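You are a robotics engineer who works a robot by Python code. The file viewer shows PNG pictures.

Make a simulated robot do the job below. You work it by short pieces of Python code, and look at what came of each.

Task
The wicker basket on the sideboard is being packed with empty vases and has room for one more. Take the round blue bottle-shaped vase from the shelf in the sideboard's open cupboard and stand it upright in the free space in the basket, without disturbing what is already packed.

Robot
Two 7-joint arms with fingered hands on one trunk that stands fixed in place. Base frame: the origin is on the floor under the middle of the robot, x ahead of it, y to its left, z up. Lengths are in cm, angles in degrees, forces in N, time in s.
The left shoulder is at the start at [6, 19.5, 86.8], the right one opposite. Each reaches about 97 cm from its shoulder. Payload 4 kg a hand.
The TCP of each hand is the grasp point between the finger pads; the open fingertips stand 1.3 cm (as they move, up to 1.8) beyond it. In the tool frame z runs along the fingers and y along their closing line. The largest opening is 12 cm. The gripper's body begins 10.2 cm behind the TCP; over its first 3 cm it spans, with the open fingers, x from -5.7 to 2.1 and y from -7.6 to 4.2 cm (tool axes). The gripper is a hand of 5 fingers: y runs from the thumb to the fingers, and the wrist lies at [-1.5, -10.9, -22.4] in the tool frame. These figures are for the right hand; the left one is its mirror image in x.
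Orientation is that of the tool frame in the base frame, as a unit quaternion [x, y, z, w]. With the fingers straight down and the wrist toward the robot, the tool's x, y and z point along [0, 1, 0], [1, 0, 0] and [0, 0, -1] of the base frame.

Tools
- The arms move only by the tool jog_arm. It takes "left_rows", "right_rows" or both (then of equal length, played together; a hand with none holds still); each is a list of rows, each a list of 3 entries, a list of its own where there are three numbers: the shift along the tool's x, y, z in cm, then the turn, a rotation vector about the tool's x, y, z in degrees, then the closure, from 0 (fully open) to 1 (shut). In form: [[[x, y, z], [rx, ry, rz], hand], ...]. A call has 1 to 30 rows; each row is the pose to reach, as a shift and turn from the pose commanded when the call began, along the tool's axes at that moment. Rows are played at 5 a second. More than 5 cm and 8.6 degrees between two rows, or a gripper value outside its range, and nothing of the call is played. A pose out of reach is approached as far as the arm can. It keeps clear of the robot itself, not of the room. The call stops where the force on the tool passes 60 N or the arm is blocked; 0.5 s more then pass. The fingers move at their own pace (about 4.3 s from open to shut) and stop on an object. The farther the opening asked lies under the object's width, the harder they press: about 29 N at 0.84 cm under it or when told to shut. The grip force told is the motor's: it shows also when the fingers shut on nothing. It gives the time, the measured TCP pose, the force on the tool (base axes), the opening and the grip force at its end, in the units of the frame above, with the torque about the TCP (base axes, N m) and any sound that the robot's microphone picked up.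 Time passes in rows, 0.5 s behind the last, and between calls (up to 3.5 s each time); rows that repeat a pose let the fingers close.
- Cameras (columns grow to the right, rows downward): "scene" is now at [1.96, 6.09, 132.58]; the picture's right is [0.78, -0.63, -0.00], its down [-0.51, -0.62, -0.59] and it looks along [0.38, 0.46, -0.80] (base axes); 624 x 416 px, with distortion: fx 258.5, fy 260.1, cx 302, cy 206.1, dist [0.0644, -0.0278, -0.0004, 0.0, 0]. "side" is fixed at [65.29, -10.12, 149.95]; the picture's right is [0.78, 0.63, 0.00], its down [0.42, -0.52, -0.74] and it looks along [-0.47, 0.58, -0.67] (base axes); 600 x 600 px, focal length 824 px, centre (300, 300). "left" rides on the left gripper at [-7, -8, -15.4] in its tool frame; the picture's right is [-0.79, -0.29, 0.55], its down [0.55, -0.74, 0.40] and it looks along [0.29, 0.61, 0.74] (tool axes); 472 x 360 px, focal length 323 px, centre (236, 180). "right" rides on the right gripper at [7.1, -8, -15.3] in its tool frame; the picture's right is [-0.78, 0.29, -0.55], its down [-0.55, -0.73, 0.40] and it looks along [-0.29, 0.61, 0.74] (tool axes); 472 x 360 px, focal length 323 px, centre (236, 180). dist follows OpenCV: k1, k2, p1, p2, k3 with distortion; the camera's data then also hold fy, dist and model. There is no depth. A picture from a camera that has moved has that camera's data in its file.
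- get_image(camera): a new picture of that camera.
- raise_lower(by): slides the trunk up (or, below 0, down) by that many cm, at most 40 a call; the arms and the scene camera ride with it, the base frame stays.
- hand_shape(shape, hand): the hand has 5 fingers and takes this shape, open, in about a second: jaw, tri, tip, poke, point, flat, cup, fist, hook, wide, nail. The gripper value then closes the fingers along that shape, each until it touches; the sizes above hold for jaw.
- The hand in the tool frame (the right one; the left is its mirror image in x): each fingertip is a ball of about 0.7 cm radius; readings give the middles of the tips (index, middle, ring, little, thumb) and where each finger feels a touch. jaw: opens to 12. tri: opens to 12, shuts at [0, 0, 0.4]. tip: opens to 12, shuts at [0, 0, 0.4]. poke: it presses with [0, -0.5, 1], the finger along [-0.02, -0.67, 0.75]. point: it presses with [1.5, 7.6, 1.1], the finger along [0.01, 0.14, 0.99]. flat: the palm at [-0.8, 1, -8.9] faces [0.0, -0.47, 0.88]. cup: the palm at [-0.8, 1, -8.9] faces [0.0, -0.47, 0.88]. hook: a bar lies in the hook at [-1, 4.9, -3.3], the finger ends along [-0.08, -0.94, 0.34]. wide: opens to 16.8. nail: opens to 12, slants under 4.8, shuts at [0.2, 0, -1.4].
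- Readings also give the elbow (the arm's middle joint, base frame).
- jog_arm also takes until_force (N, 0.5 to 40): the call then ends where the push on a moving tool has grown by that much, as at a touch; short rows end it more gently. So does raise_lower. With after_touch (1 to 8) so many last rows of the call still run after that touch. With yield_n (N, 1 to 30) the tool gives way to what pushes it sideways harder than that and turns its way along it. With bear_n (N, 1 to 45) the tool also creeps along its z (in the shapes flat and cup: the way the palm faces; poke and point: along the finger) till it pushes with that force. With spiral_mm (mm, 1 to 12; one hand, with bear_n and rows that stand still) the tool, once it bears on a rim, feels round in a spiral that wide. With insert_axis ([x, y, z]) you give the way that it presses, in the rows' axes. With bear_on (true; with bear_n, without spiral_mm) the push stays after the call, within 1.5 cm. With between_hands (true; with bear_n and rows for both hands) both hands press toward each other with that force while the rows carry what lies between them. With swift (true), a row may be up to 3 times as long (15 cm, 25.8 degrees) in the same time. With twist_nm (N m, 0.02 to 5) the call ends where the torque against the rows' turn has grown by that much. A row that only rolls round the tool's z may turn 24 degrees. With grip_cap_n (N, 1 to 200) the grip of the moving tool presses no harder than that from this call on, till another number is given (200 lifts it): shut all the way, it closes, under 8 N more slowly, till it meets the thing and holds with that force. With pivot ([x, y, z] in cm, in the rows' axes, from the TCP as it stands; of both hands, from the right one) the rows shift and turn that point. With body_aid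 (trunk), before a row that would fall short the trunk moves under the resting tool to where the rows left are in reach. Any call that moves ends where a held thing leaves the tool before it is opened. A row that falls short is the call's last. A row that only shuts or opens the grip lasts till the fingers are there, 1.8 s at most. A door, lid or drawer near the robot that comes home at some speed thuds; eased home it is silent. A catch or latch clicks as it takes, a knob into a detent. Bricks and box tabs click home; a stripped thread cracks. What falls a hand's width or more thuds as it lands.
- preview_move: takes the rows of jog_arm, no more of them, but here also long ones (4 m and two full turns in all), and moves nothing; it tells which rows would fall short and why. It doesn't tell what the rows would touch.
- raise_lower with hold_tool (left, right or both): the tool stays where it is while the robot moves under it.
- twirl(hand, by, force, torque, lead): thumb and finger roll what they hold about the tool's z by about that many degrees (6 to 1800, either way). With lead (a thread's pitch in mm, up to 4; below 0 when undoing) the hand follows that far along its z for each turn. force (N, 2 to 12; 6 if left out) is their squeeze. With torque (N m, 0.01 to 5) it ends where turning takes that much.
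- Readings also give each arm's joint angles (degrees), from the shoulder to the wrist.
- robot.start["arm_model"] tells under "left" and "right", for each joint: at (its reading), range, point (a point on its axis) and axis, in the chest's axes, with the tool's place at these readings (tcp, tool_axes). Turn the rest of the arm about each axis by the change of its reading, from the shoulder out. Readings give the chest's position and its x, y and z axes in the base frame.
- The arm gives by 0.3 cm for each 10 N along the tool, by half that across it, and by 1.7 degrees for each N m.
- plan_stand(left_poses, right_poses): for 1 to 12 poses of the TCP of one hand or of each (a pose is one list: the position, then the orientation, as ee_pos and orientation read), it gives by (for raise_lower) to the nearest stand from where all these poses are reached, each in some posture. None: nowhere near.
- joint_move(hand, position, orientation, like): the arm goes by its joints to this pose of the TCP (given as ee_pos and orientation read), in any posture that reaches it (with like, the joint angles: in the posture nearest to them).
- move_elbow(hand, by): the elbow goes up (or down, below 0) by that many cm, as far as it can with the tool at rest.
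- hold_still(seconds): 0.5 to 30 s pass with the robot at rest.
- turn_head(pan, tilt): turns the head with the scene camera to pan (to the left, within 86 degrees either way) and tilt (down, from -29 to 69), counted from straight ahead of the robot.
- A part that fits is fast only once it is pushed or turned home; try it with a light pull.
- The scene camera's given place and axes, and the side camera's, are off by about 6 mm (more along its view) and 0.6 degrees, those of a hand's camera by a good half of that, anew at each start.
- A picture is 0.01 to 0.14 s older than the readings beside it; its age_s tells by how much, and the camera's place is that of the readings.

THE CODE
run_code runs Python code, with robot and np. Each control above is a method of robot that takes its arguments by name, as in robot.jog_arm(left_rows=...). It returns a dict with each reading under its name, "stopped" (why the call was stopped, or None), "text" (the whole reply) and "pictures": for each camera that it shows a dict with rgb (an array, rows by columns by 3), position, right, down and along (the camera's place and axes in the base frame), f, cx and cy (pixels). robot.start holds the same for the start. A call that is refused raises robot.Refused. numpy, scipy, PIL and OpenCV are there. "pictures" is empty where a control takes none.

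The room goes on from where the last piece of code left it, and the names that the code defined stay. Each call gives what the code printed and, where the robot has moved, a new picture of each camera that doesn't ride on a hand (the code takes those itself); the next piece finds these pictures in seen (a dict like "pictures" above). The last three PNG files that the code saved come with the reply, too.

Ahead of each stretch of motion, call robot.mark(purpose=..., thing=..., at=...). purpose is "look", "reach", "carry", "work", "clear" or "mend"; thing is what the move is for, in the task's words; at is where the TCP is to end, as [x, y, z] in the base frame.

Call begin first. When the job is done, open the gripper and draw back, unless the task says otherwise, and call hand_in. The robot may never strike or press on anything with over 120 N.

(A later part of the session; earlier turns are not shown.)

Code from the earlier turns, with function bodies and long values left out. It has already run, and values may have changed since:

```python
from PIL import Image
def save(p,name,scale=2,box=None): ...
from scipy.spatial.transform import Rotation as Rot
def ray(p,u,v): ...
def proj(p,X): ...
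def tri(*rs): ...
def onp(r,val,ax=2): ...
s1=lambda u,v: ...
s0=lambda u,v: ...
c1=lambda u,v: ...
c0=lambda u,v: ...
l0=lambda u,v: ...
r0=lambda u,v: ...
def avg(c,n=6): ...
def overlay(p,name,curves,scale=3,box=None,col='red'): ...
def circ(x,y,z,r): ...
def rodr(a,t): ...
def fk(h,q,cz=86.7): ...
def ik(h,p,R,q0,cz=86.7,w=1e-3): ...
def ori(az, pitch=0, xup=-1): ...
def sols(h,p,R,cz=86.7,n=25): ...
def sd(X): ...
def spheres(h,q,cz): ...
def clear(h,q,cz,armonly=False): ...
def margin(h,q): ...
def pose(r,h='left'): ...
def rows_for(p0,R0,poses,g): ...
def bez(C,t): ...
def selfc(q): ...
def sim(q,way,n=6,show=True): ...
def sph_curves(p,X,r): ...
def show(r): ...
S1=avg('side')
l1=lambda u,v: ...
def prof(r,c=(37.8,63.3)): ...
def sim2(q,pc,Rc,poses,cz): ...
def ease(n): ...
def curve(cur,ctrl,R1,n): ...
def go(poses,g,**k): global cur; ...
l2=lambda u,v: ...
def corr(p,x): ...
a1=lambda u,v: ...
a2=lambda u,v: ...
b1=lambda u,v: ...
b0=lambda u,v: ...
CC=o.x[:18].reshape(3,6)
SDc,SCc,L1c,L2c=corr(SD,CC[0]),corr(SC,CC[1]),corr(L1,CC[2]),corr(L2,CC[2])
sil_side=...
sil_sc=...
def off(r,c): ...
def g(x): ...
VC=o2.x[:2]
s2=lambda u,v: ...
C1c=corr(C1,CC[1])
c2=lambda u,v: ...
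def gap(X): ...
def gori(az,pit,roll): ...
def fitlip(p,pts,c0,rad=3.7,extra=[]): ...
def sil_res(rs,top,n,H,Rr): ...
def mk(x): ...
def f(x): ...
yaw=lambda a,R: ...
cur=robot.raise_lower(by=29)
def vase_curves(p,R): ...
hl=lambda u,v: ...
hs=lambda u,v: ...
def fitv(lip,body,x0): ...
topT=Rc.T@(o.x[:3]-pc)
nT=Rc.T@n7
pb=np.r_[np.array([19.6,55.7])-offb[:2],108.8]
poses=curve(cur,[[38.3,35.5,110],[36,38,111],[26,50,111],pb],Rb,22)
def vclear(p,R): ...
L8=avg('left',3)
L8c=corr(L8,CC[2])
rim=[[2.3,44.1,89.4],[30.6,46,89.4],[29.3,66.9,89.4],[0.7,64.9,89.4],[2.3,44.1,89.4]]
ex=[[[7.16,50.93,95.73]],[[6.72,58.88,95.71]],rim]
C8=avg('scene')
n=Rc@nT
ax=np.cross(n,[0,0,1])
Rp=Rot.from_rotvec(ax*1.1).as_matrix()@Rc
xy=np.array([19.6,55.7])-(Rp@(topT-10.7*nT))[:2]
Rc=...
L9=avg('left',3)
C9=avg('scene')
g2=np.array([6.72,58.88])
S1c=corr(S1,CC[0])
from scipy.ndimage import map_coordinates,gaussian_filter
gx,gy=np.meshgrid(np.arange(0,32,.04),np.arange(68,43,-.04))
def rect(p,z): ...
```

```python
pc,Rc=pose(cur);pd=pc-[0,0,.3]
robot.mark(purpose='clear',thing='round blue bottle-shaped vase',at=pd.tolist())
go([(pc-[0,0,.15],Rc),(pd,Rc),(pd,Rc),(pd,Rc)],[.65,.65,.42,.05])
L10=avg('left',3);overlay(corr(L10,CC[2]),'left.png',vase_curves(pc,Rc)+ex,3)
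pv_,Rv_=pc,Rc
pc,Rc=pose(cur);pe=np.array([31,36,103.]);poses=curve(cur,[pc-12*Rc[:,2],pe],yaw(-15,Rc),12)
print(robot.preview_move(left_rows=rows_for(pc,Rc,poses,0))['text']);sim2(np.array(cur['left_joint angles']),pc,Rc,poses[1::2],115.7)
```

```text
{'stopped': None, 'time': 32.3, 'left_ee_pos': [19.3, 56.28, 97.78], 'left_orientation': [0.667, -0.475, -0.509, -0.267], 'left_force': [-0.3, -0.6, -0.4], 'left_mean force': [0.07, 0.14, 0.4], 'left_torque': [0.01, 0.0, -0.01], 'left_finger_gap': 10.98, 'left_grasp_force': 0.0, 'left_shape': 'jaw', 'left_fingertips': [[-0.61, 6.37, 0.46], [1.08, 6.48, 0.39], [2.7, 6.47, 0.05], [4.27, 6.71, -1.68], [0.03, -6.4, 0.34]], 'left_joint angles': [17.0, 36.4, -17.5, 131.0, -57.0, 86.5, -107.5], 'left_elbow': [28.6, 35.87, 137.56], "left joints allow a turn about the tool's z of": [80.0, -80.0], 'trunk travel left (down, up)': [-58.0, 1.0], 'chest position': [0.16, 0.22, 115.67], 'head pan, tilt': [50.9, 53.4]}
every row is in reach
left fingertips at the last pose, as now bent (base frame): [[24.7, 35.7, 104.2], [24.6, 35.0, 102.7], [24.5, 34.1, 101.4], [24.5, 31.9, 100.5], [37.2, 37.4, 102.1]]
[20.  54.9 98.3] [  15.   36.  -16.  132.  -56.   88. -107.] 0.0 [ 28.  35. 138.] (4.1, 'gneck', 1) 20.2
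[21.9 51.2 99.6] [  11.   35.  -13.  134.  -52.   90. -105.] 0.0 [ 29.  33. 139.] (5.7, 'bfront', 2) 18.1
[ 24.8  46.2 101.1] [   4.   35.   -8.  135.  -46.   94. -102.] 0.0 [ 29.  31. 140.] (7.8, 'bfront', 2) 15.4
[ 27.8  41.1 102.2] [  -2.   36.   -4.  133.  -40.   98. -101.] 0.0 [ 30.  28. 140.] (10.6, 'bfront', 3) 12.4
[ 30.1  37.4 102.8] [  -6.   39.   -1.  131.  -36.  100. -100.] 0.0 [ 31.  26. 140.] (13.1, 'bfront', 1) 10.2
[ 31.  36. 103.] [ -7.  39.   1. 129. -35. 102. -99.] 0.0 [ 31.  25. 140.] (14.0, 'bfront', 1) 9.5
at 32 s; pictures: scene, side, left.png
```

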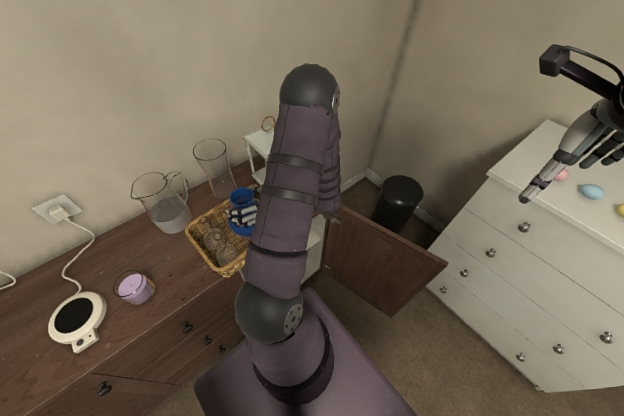

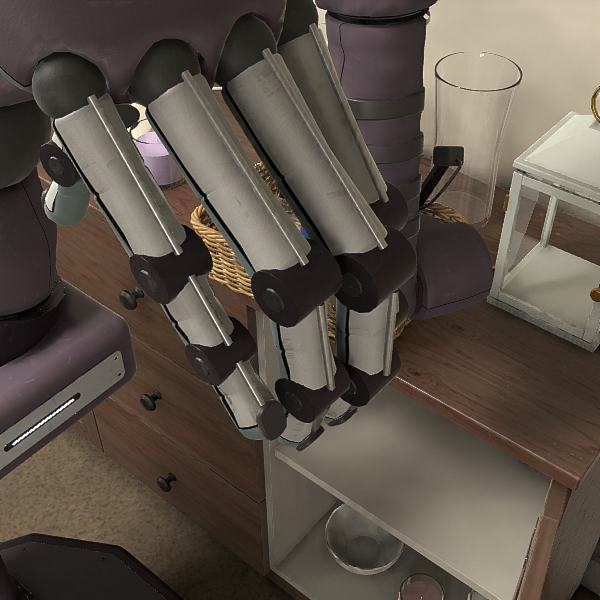

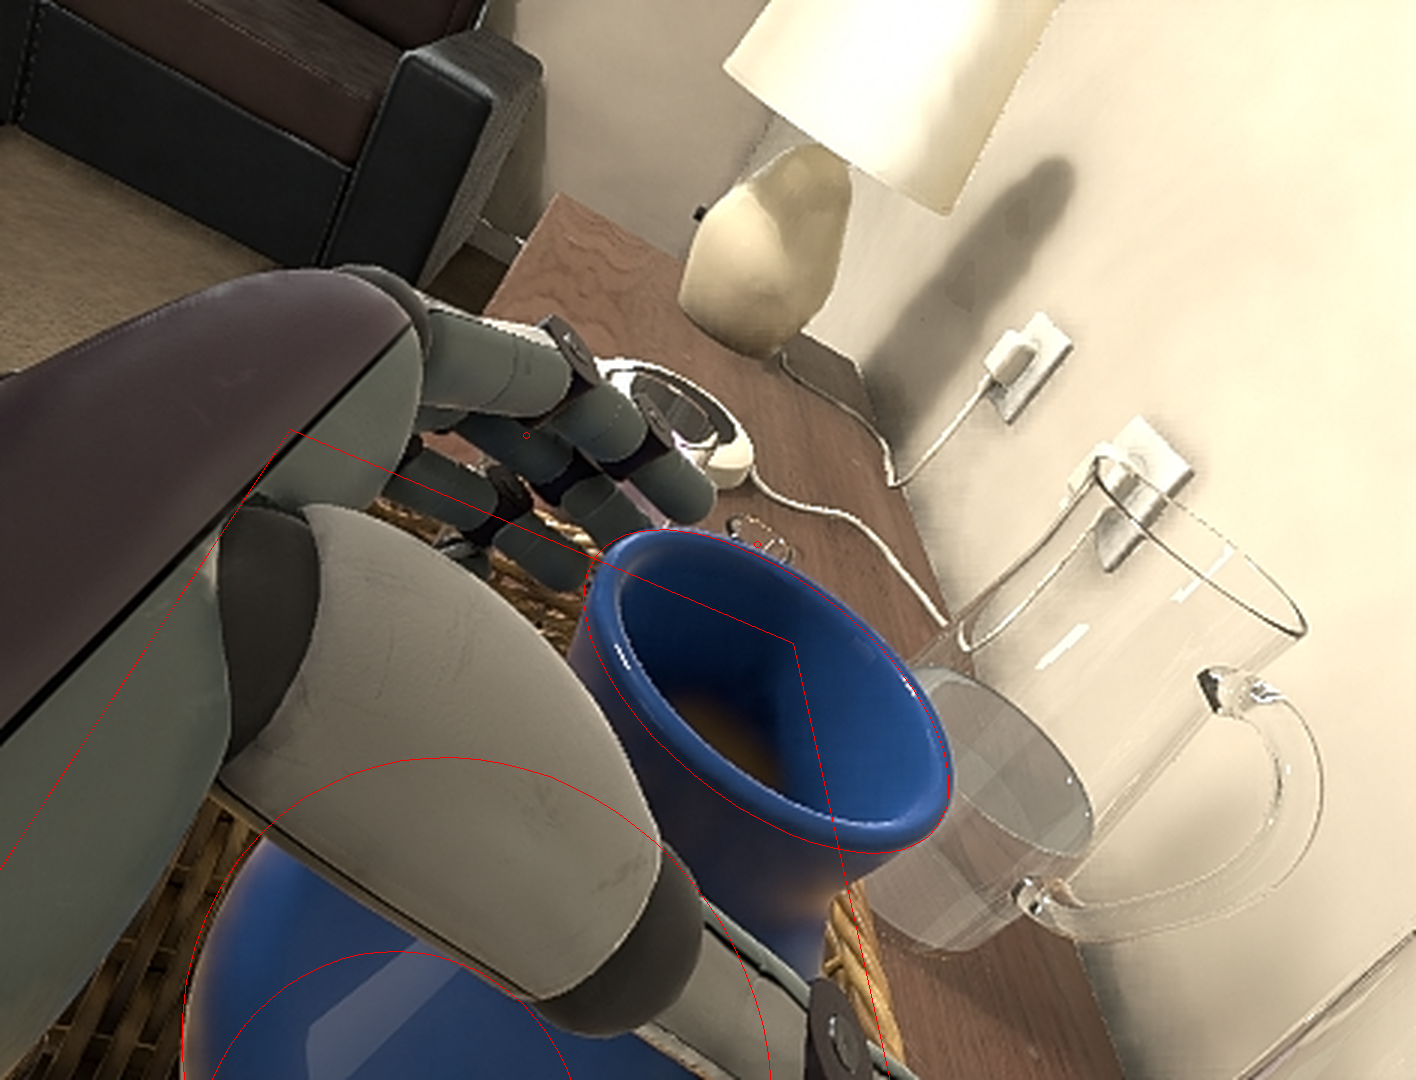

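```python
robot.mark(purpose='clear',thing='round blue bottle-shaped vase',at=pe.tolist())
go(poses,0)
L11=avg('left',3);overlay(corr(L11,CC[2]),'left.png',[circ(19.6,55.7,99.9,3.7),circ(19.6,55.7,89.1,6.78)]+ex,3)
C11=avg('scene');overlay(corr(C11,CC[1]),'b.png',[circ(19.6,55.7,99.9,3.7),circ(19.6,55.7,89.1,6.78)]+ex,7,(150,130,320,300))
```

```text
{'stopped': None, 'time': 35.8, 'left_ee_pos': [30.92, 36.19, 103.08], 'left_orientation': [0.6, -0.558, -0.471, -0.327], 'left_force': [-0.3, -0.3, 0.2], 'left_torque': [-0.04, 0.0, 0.0], 'left_finger_gap': 11.96, 'left_grasp_force': 0.0, 'left_shape': 'jaw', 'left_fingertips': [[-0.67, 6.66, 0.48], [1.15, 6.7, 0.35], [2.83, 6.72, 0.05], [4.32, 6.9, -1.8], [0.04, -6.72, 0.2]], 'left_joint angles': [-6.9, 39.0, 0.5, 129.6, -35.0, 101.6, -99.5], 'left_elbow': [30.74, 24.82, 140.39], "left joints allow a turn about the tool's z of": [80.0, -80.0], 'trunk travel left (down, up)': [-58.0, 1.0], 'chest position': [0.23, -0.03, 115.79], 'head pan, tilt': [50.9, 53.4]}
at 36 s; pictures: scene, side, left.png, b.png
```

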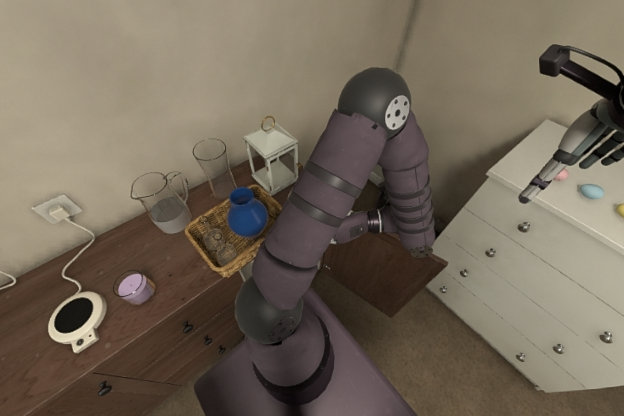

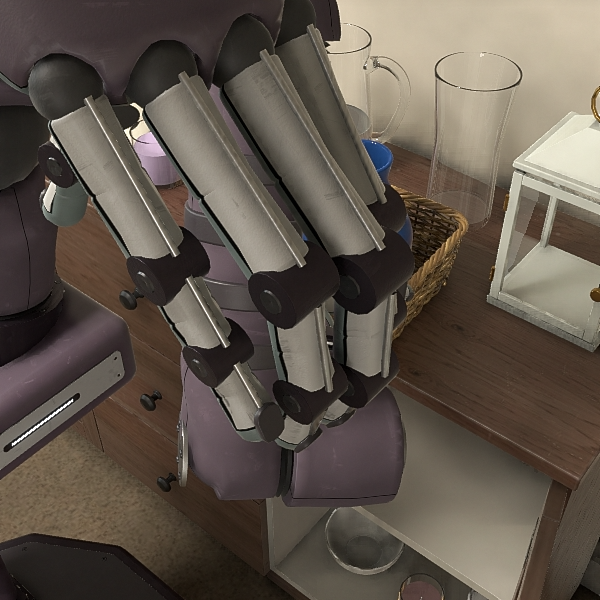

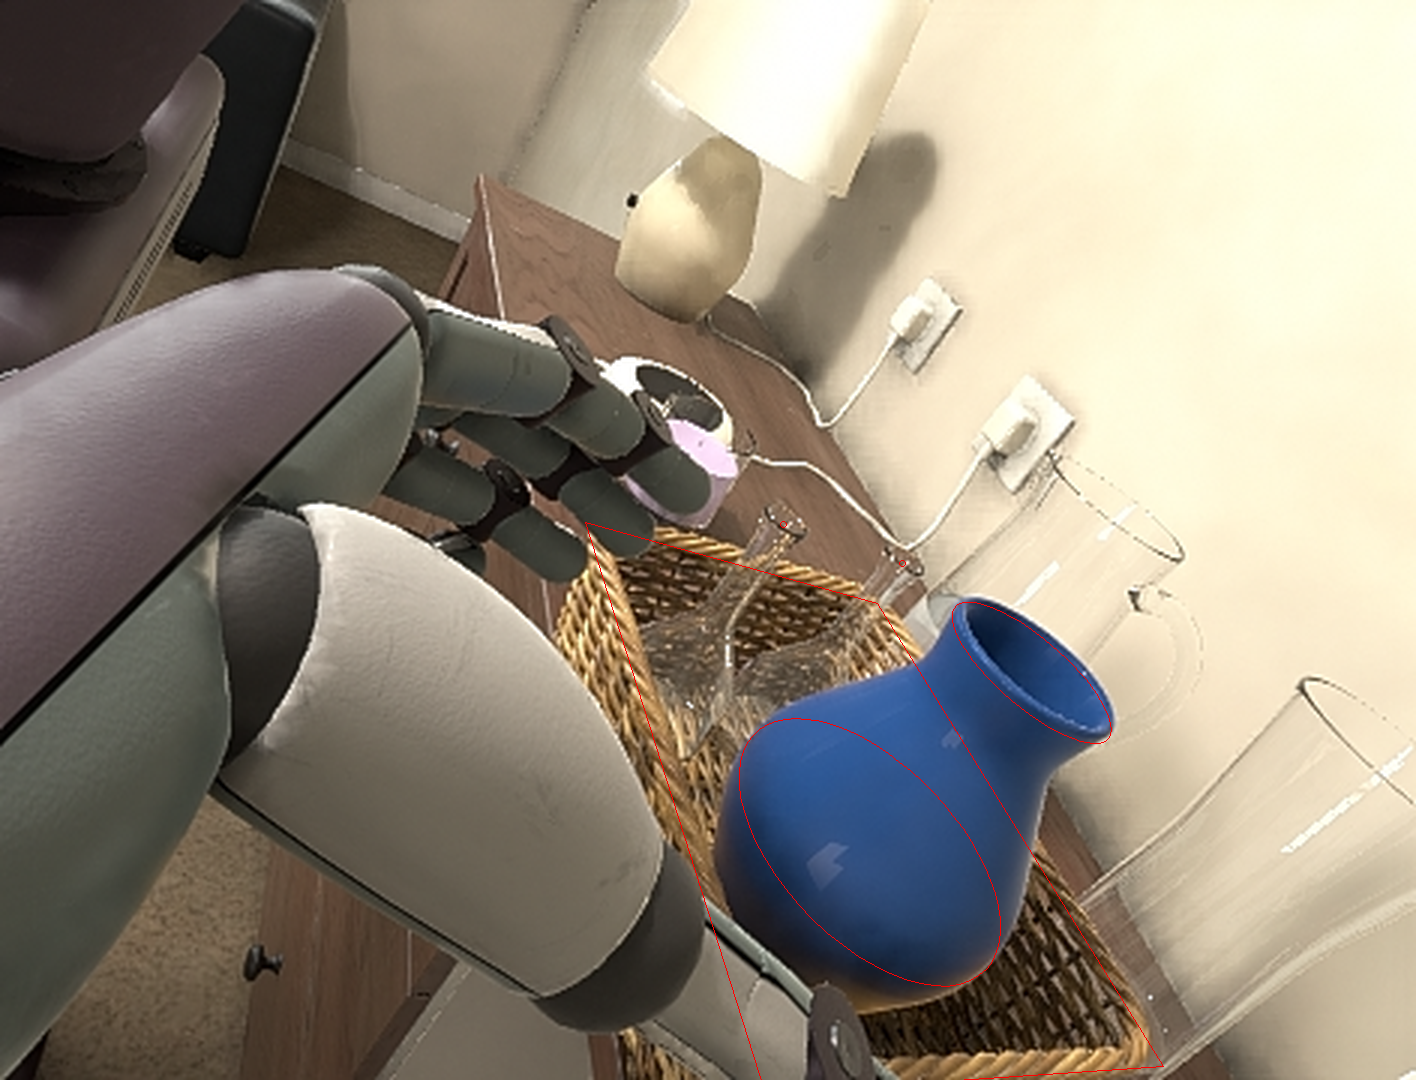

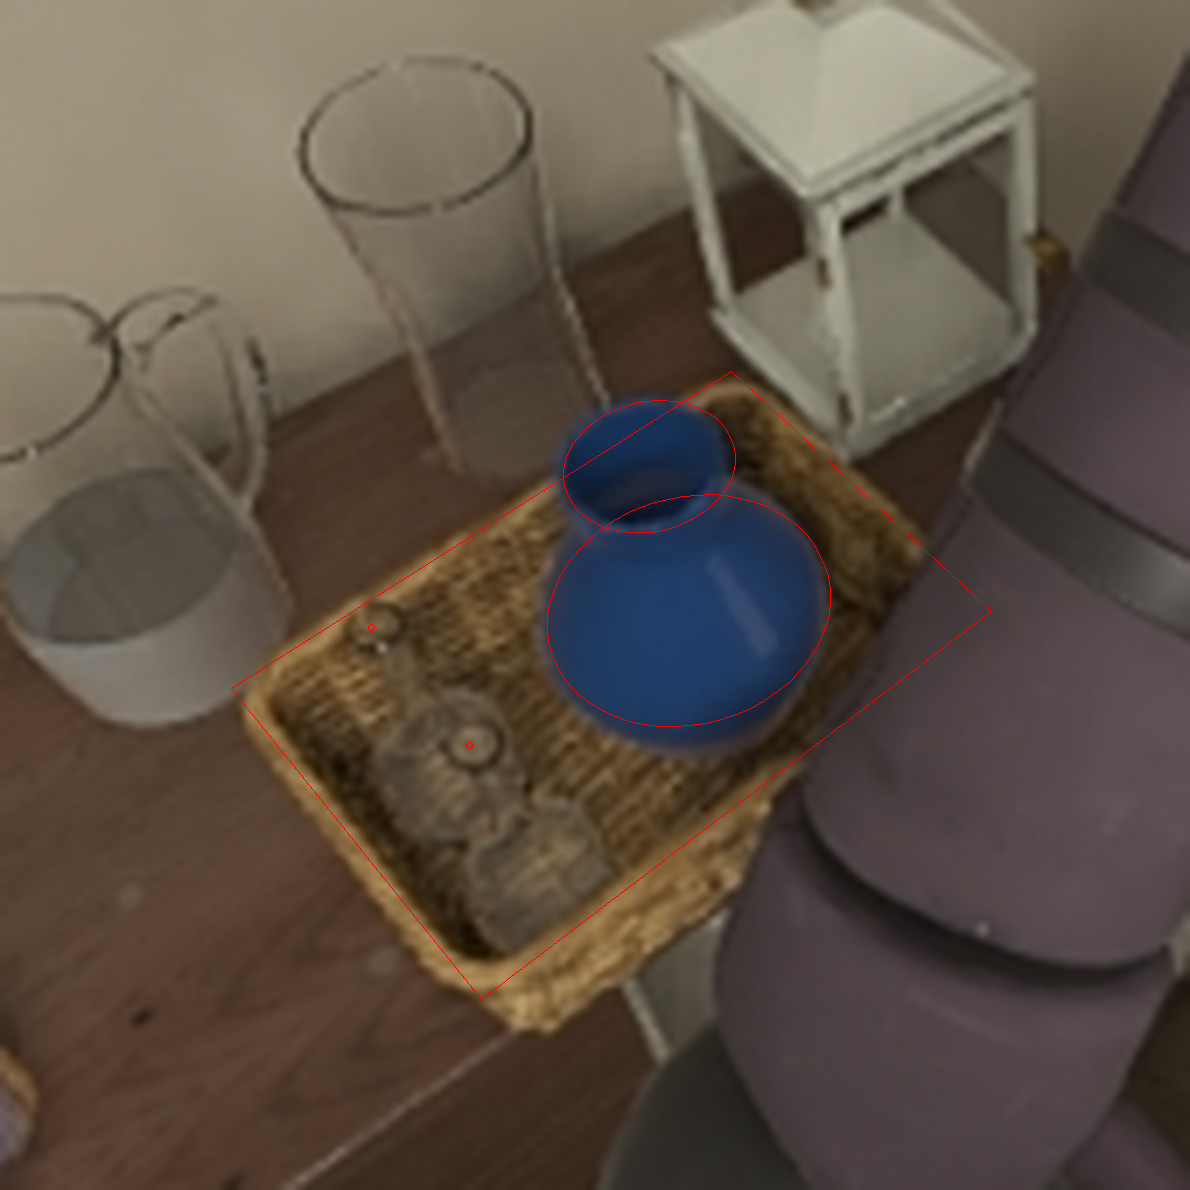

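Request:
hand_in()

```text
Handed in.
```

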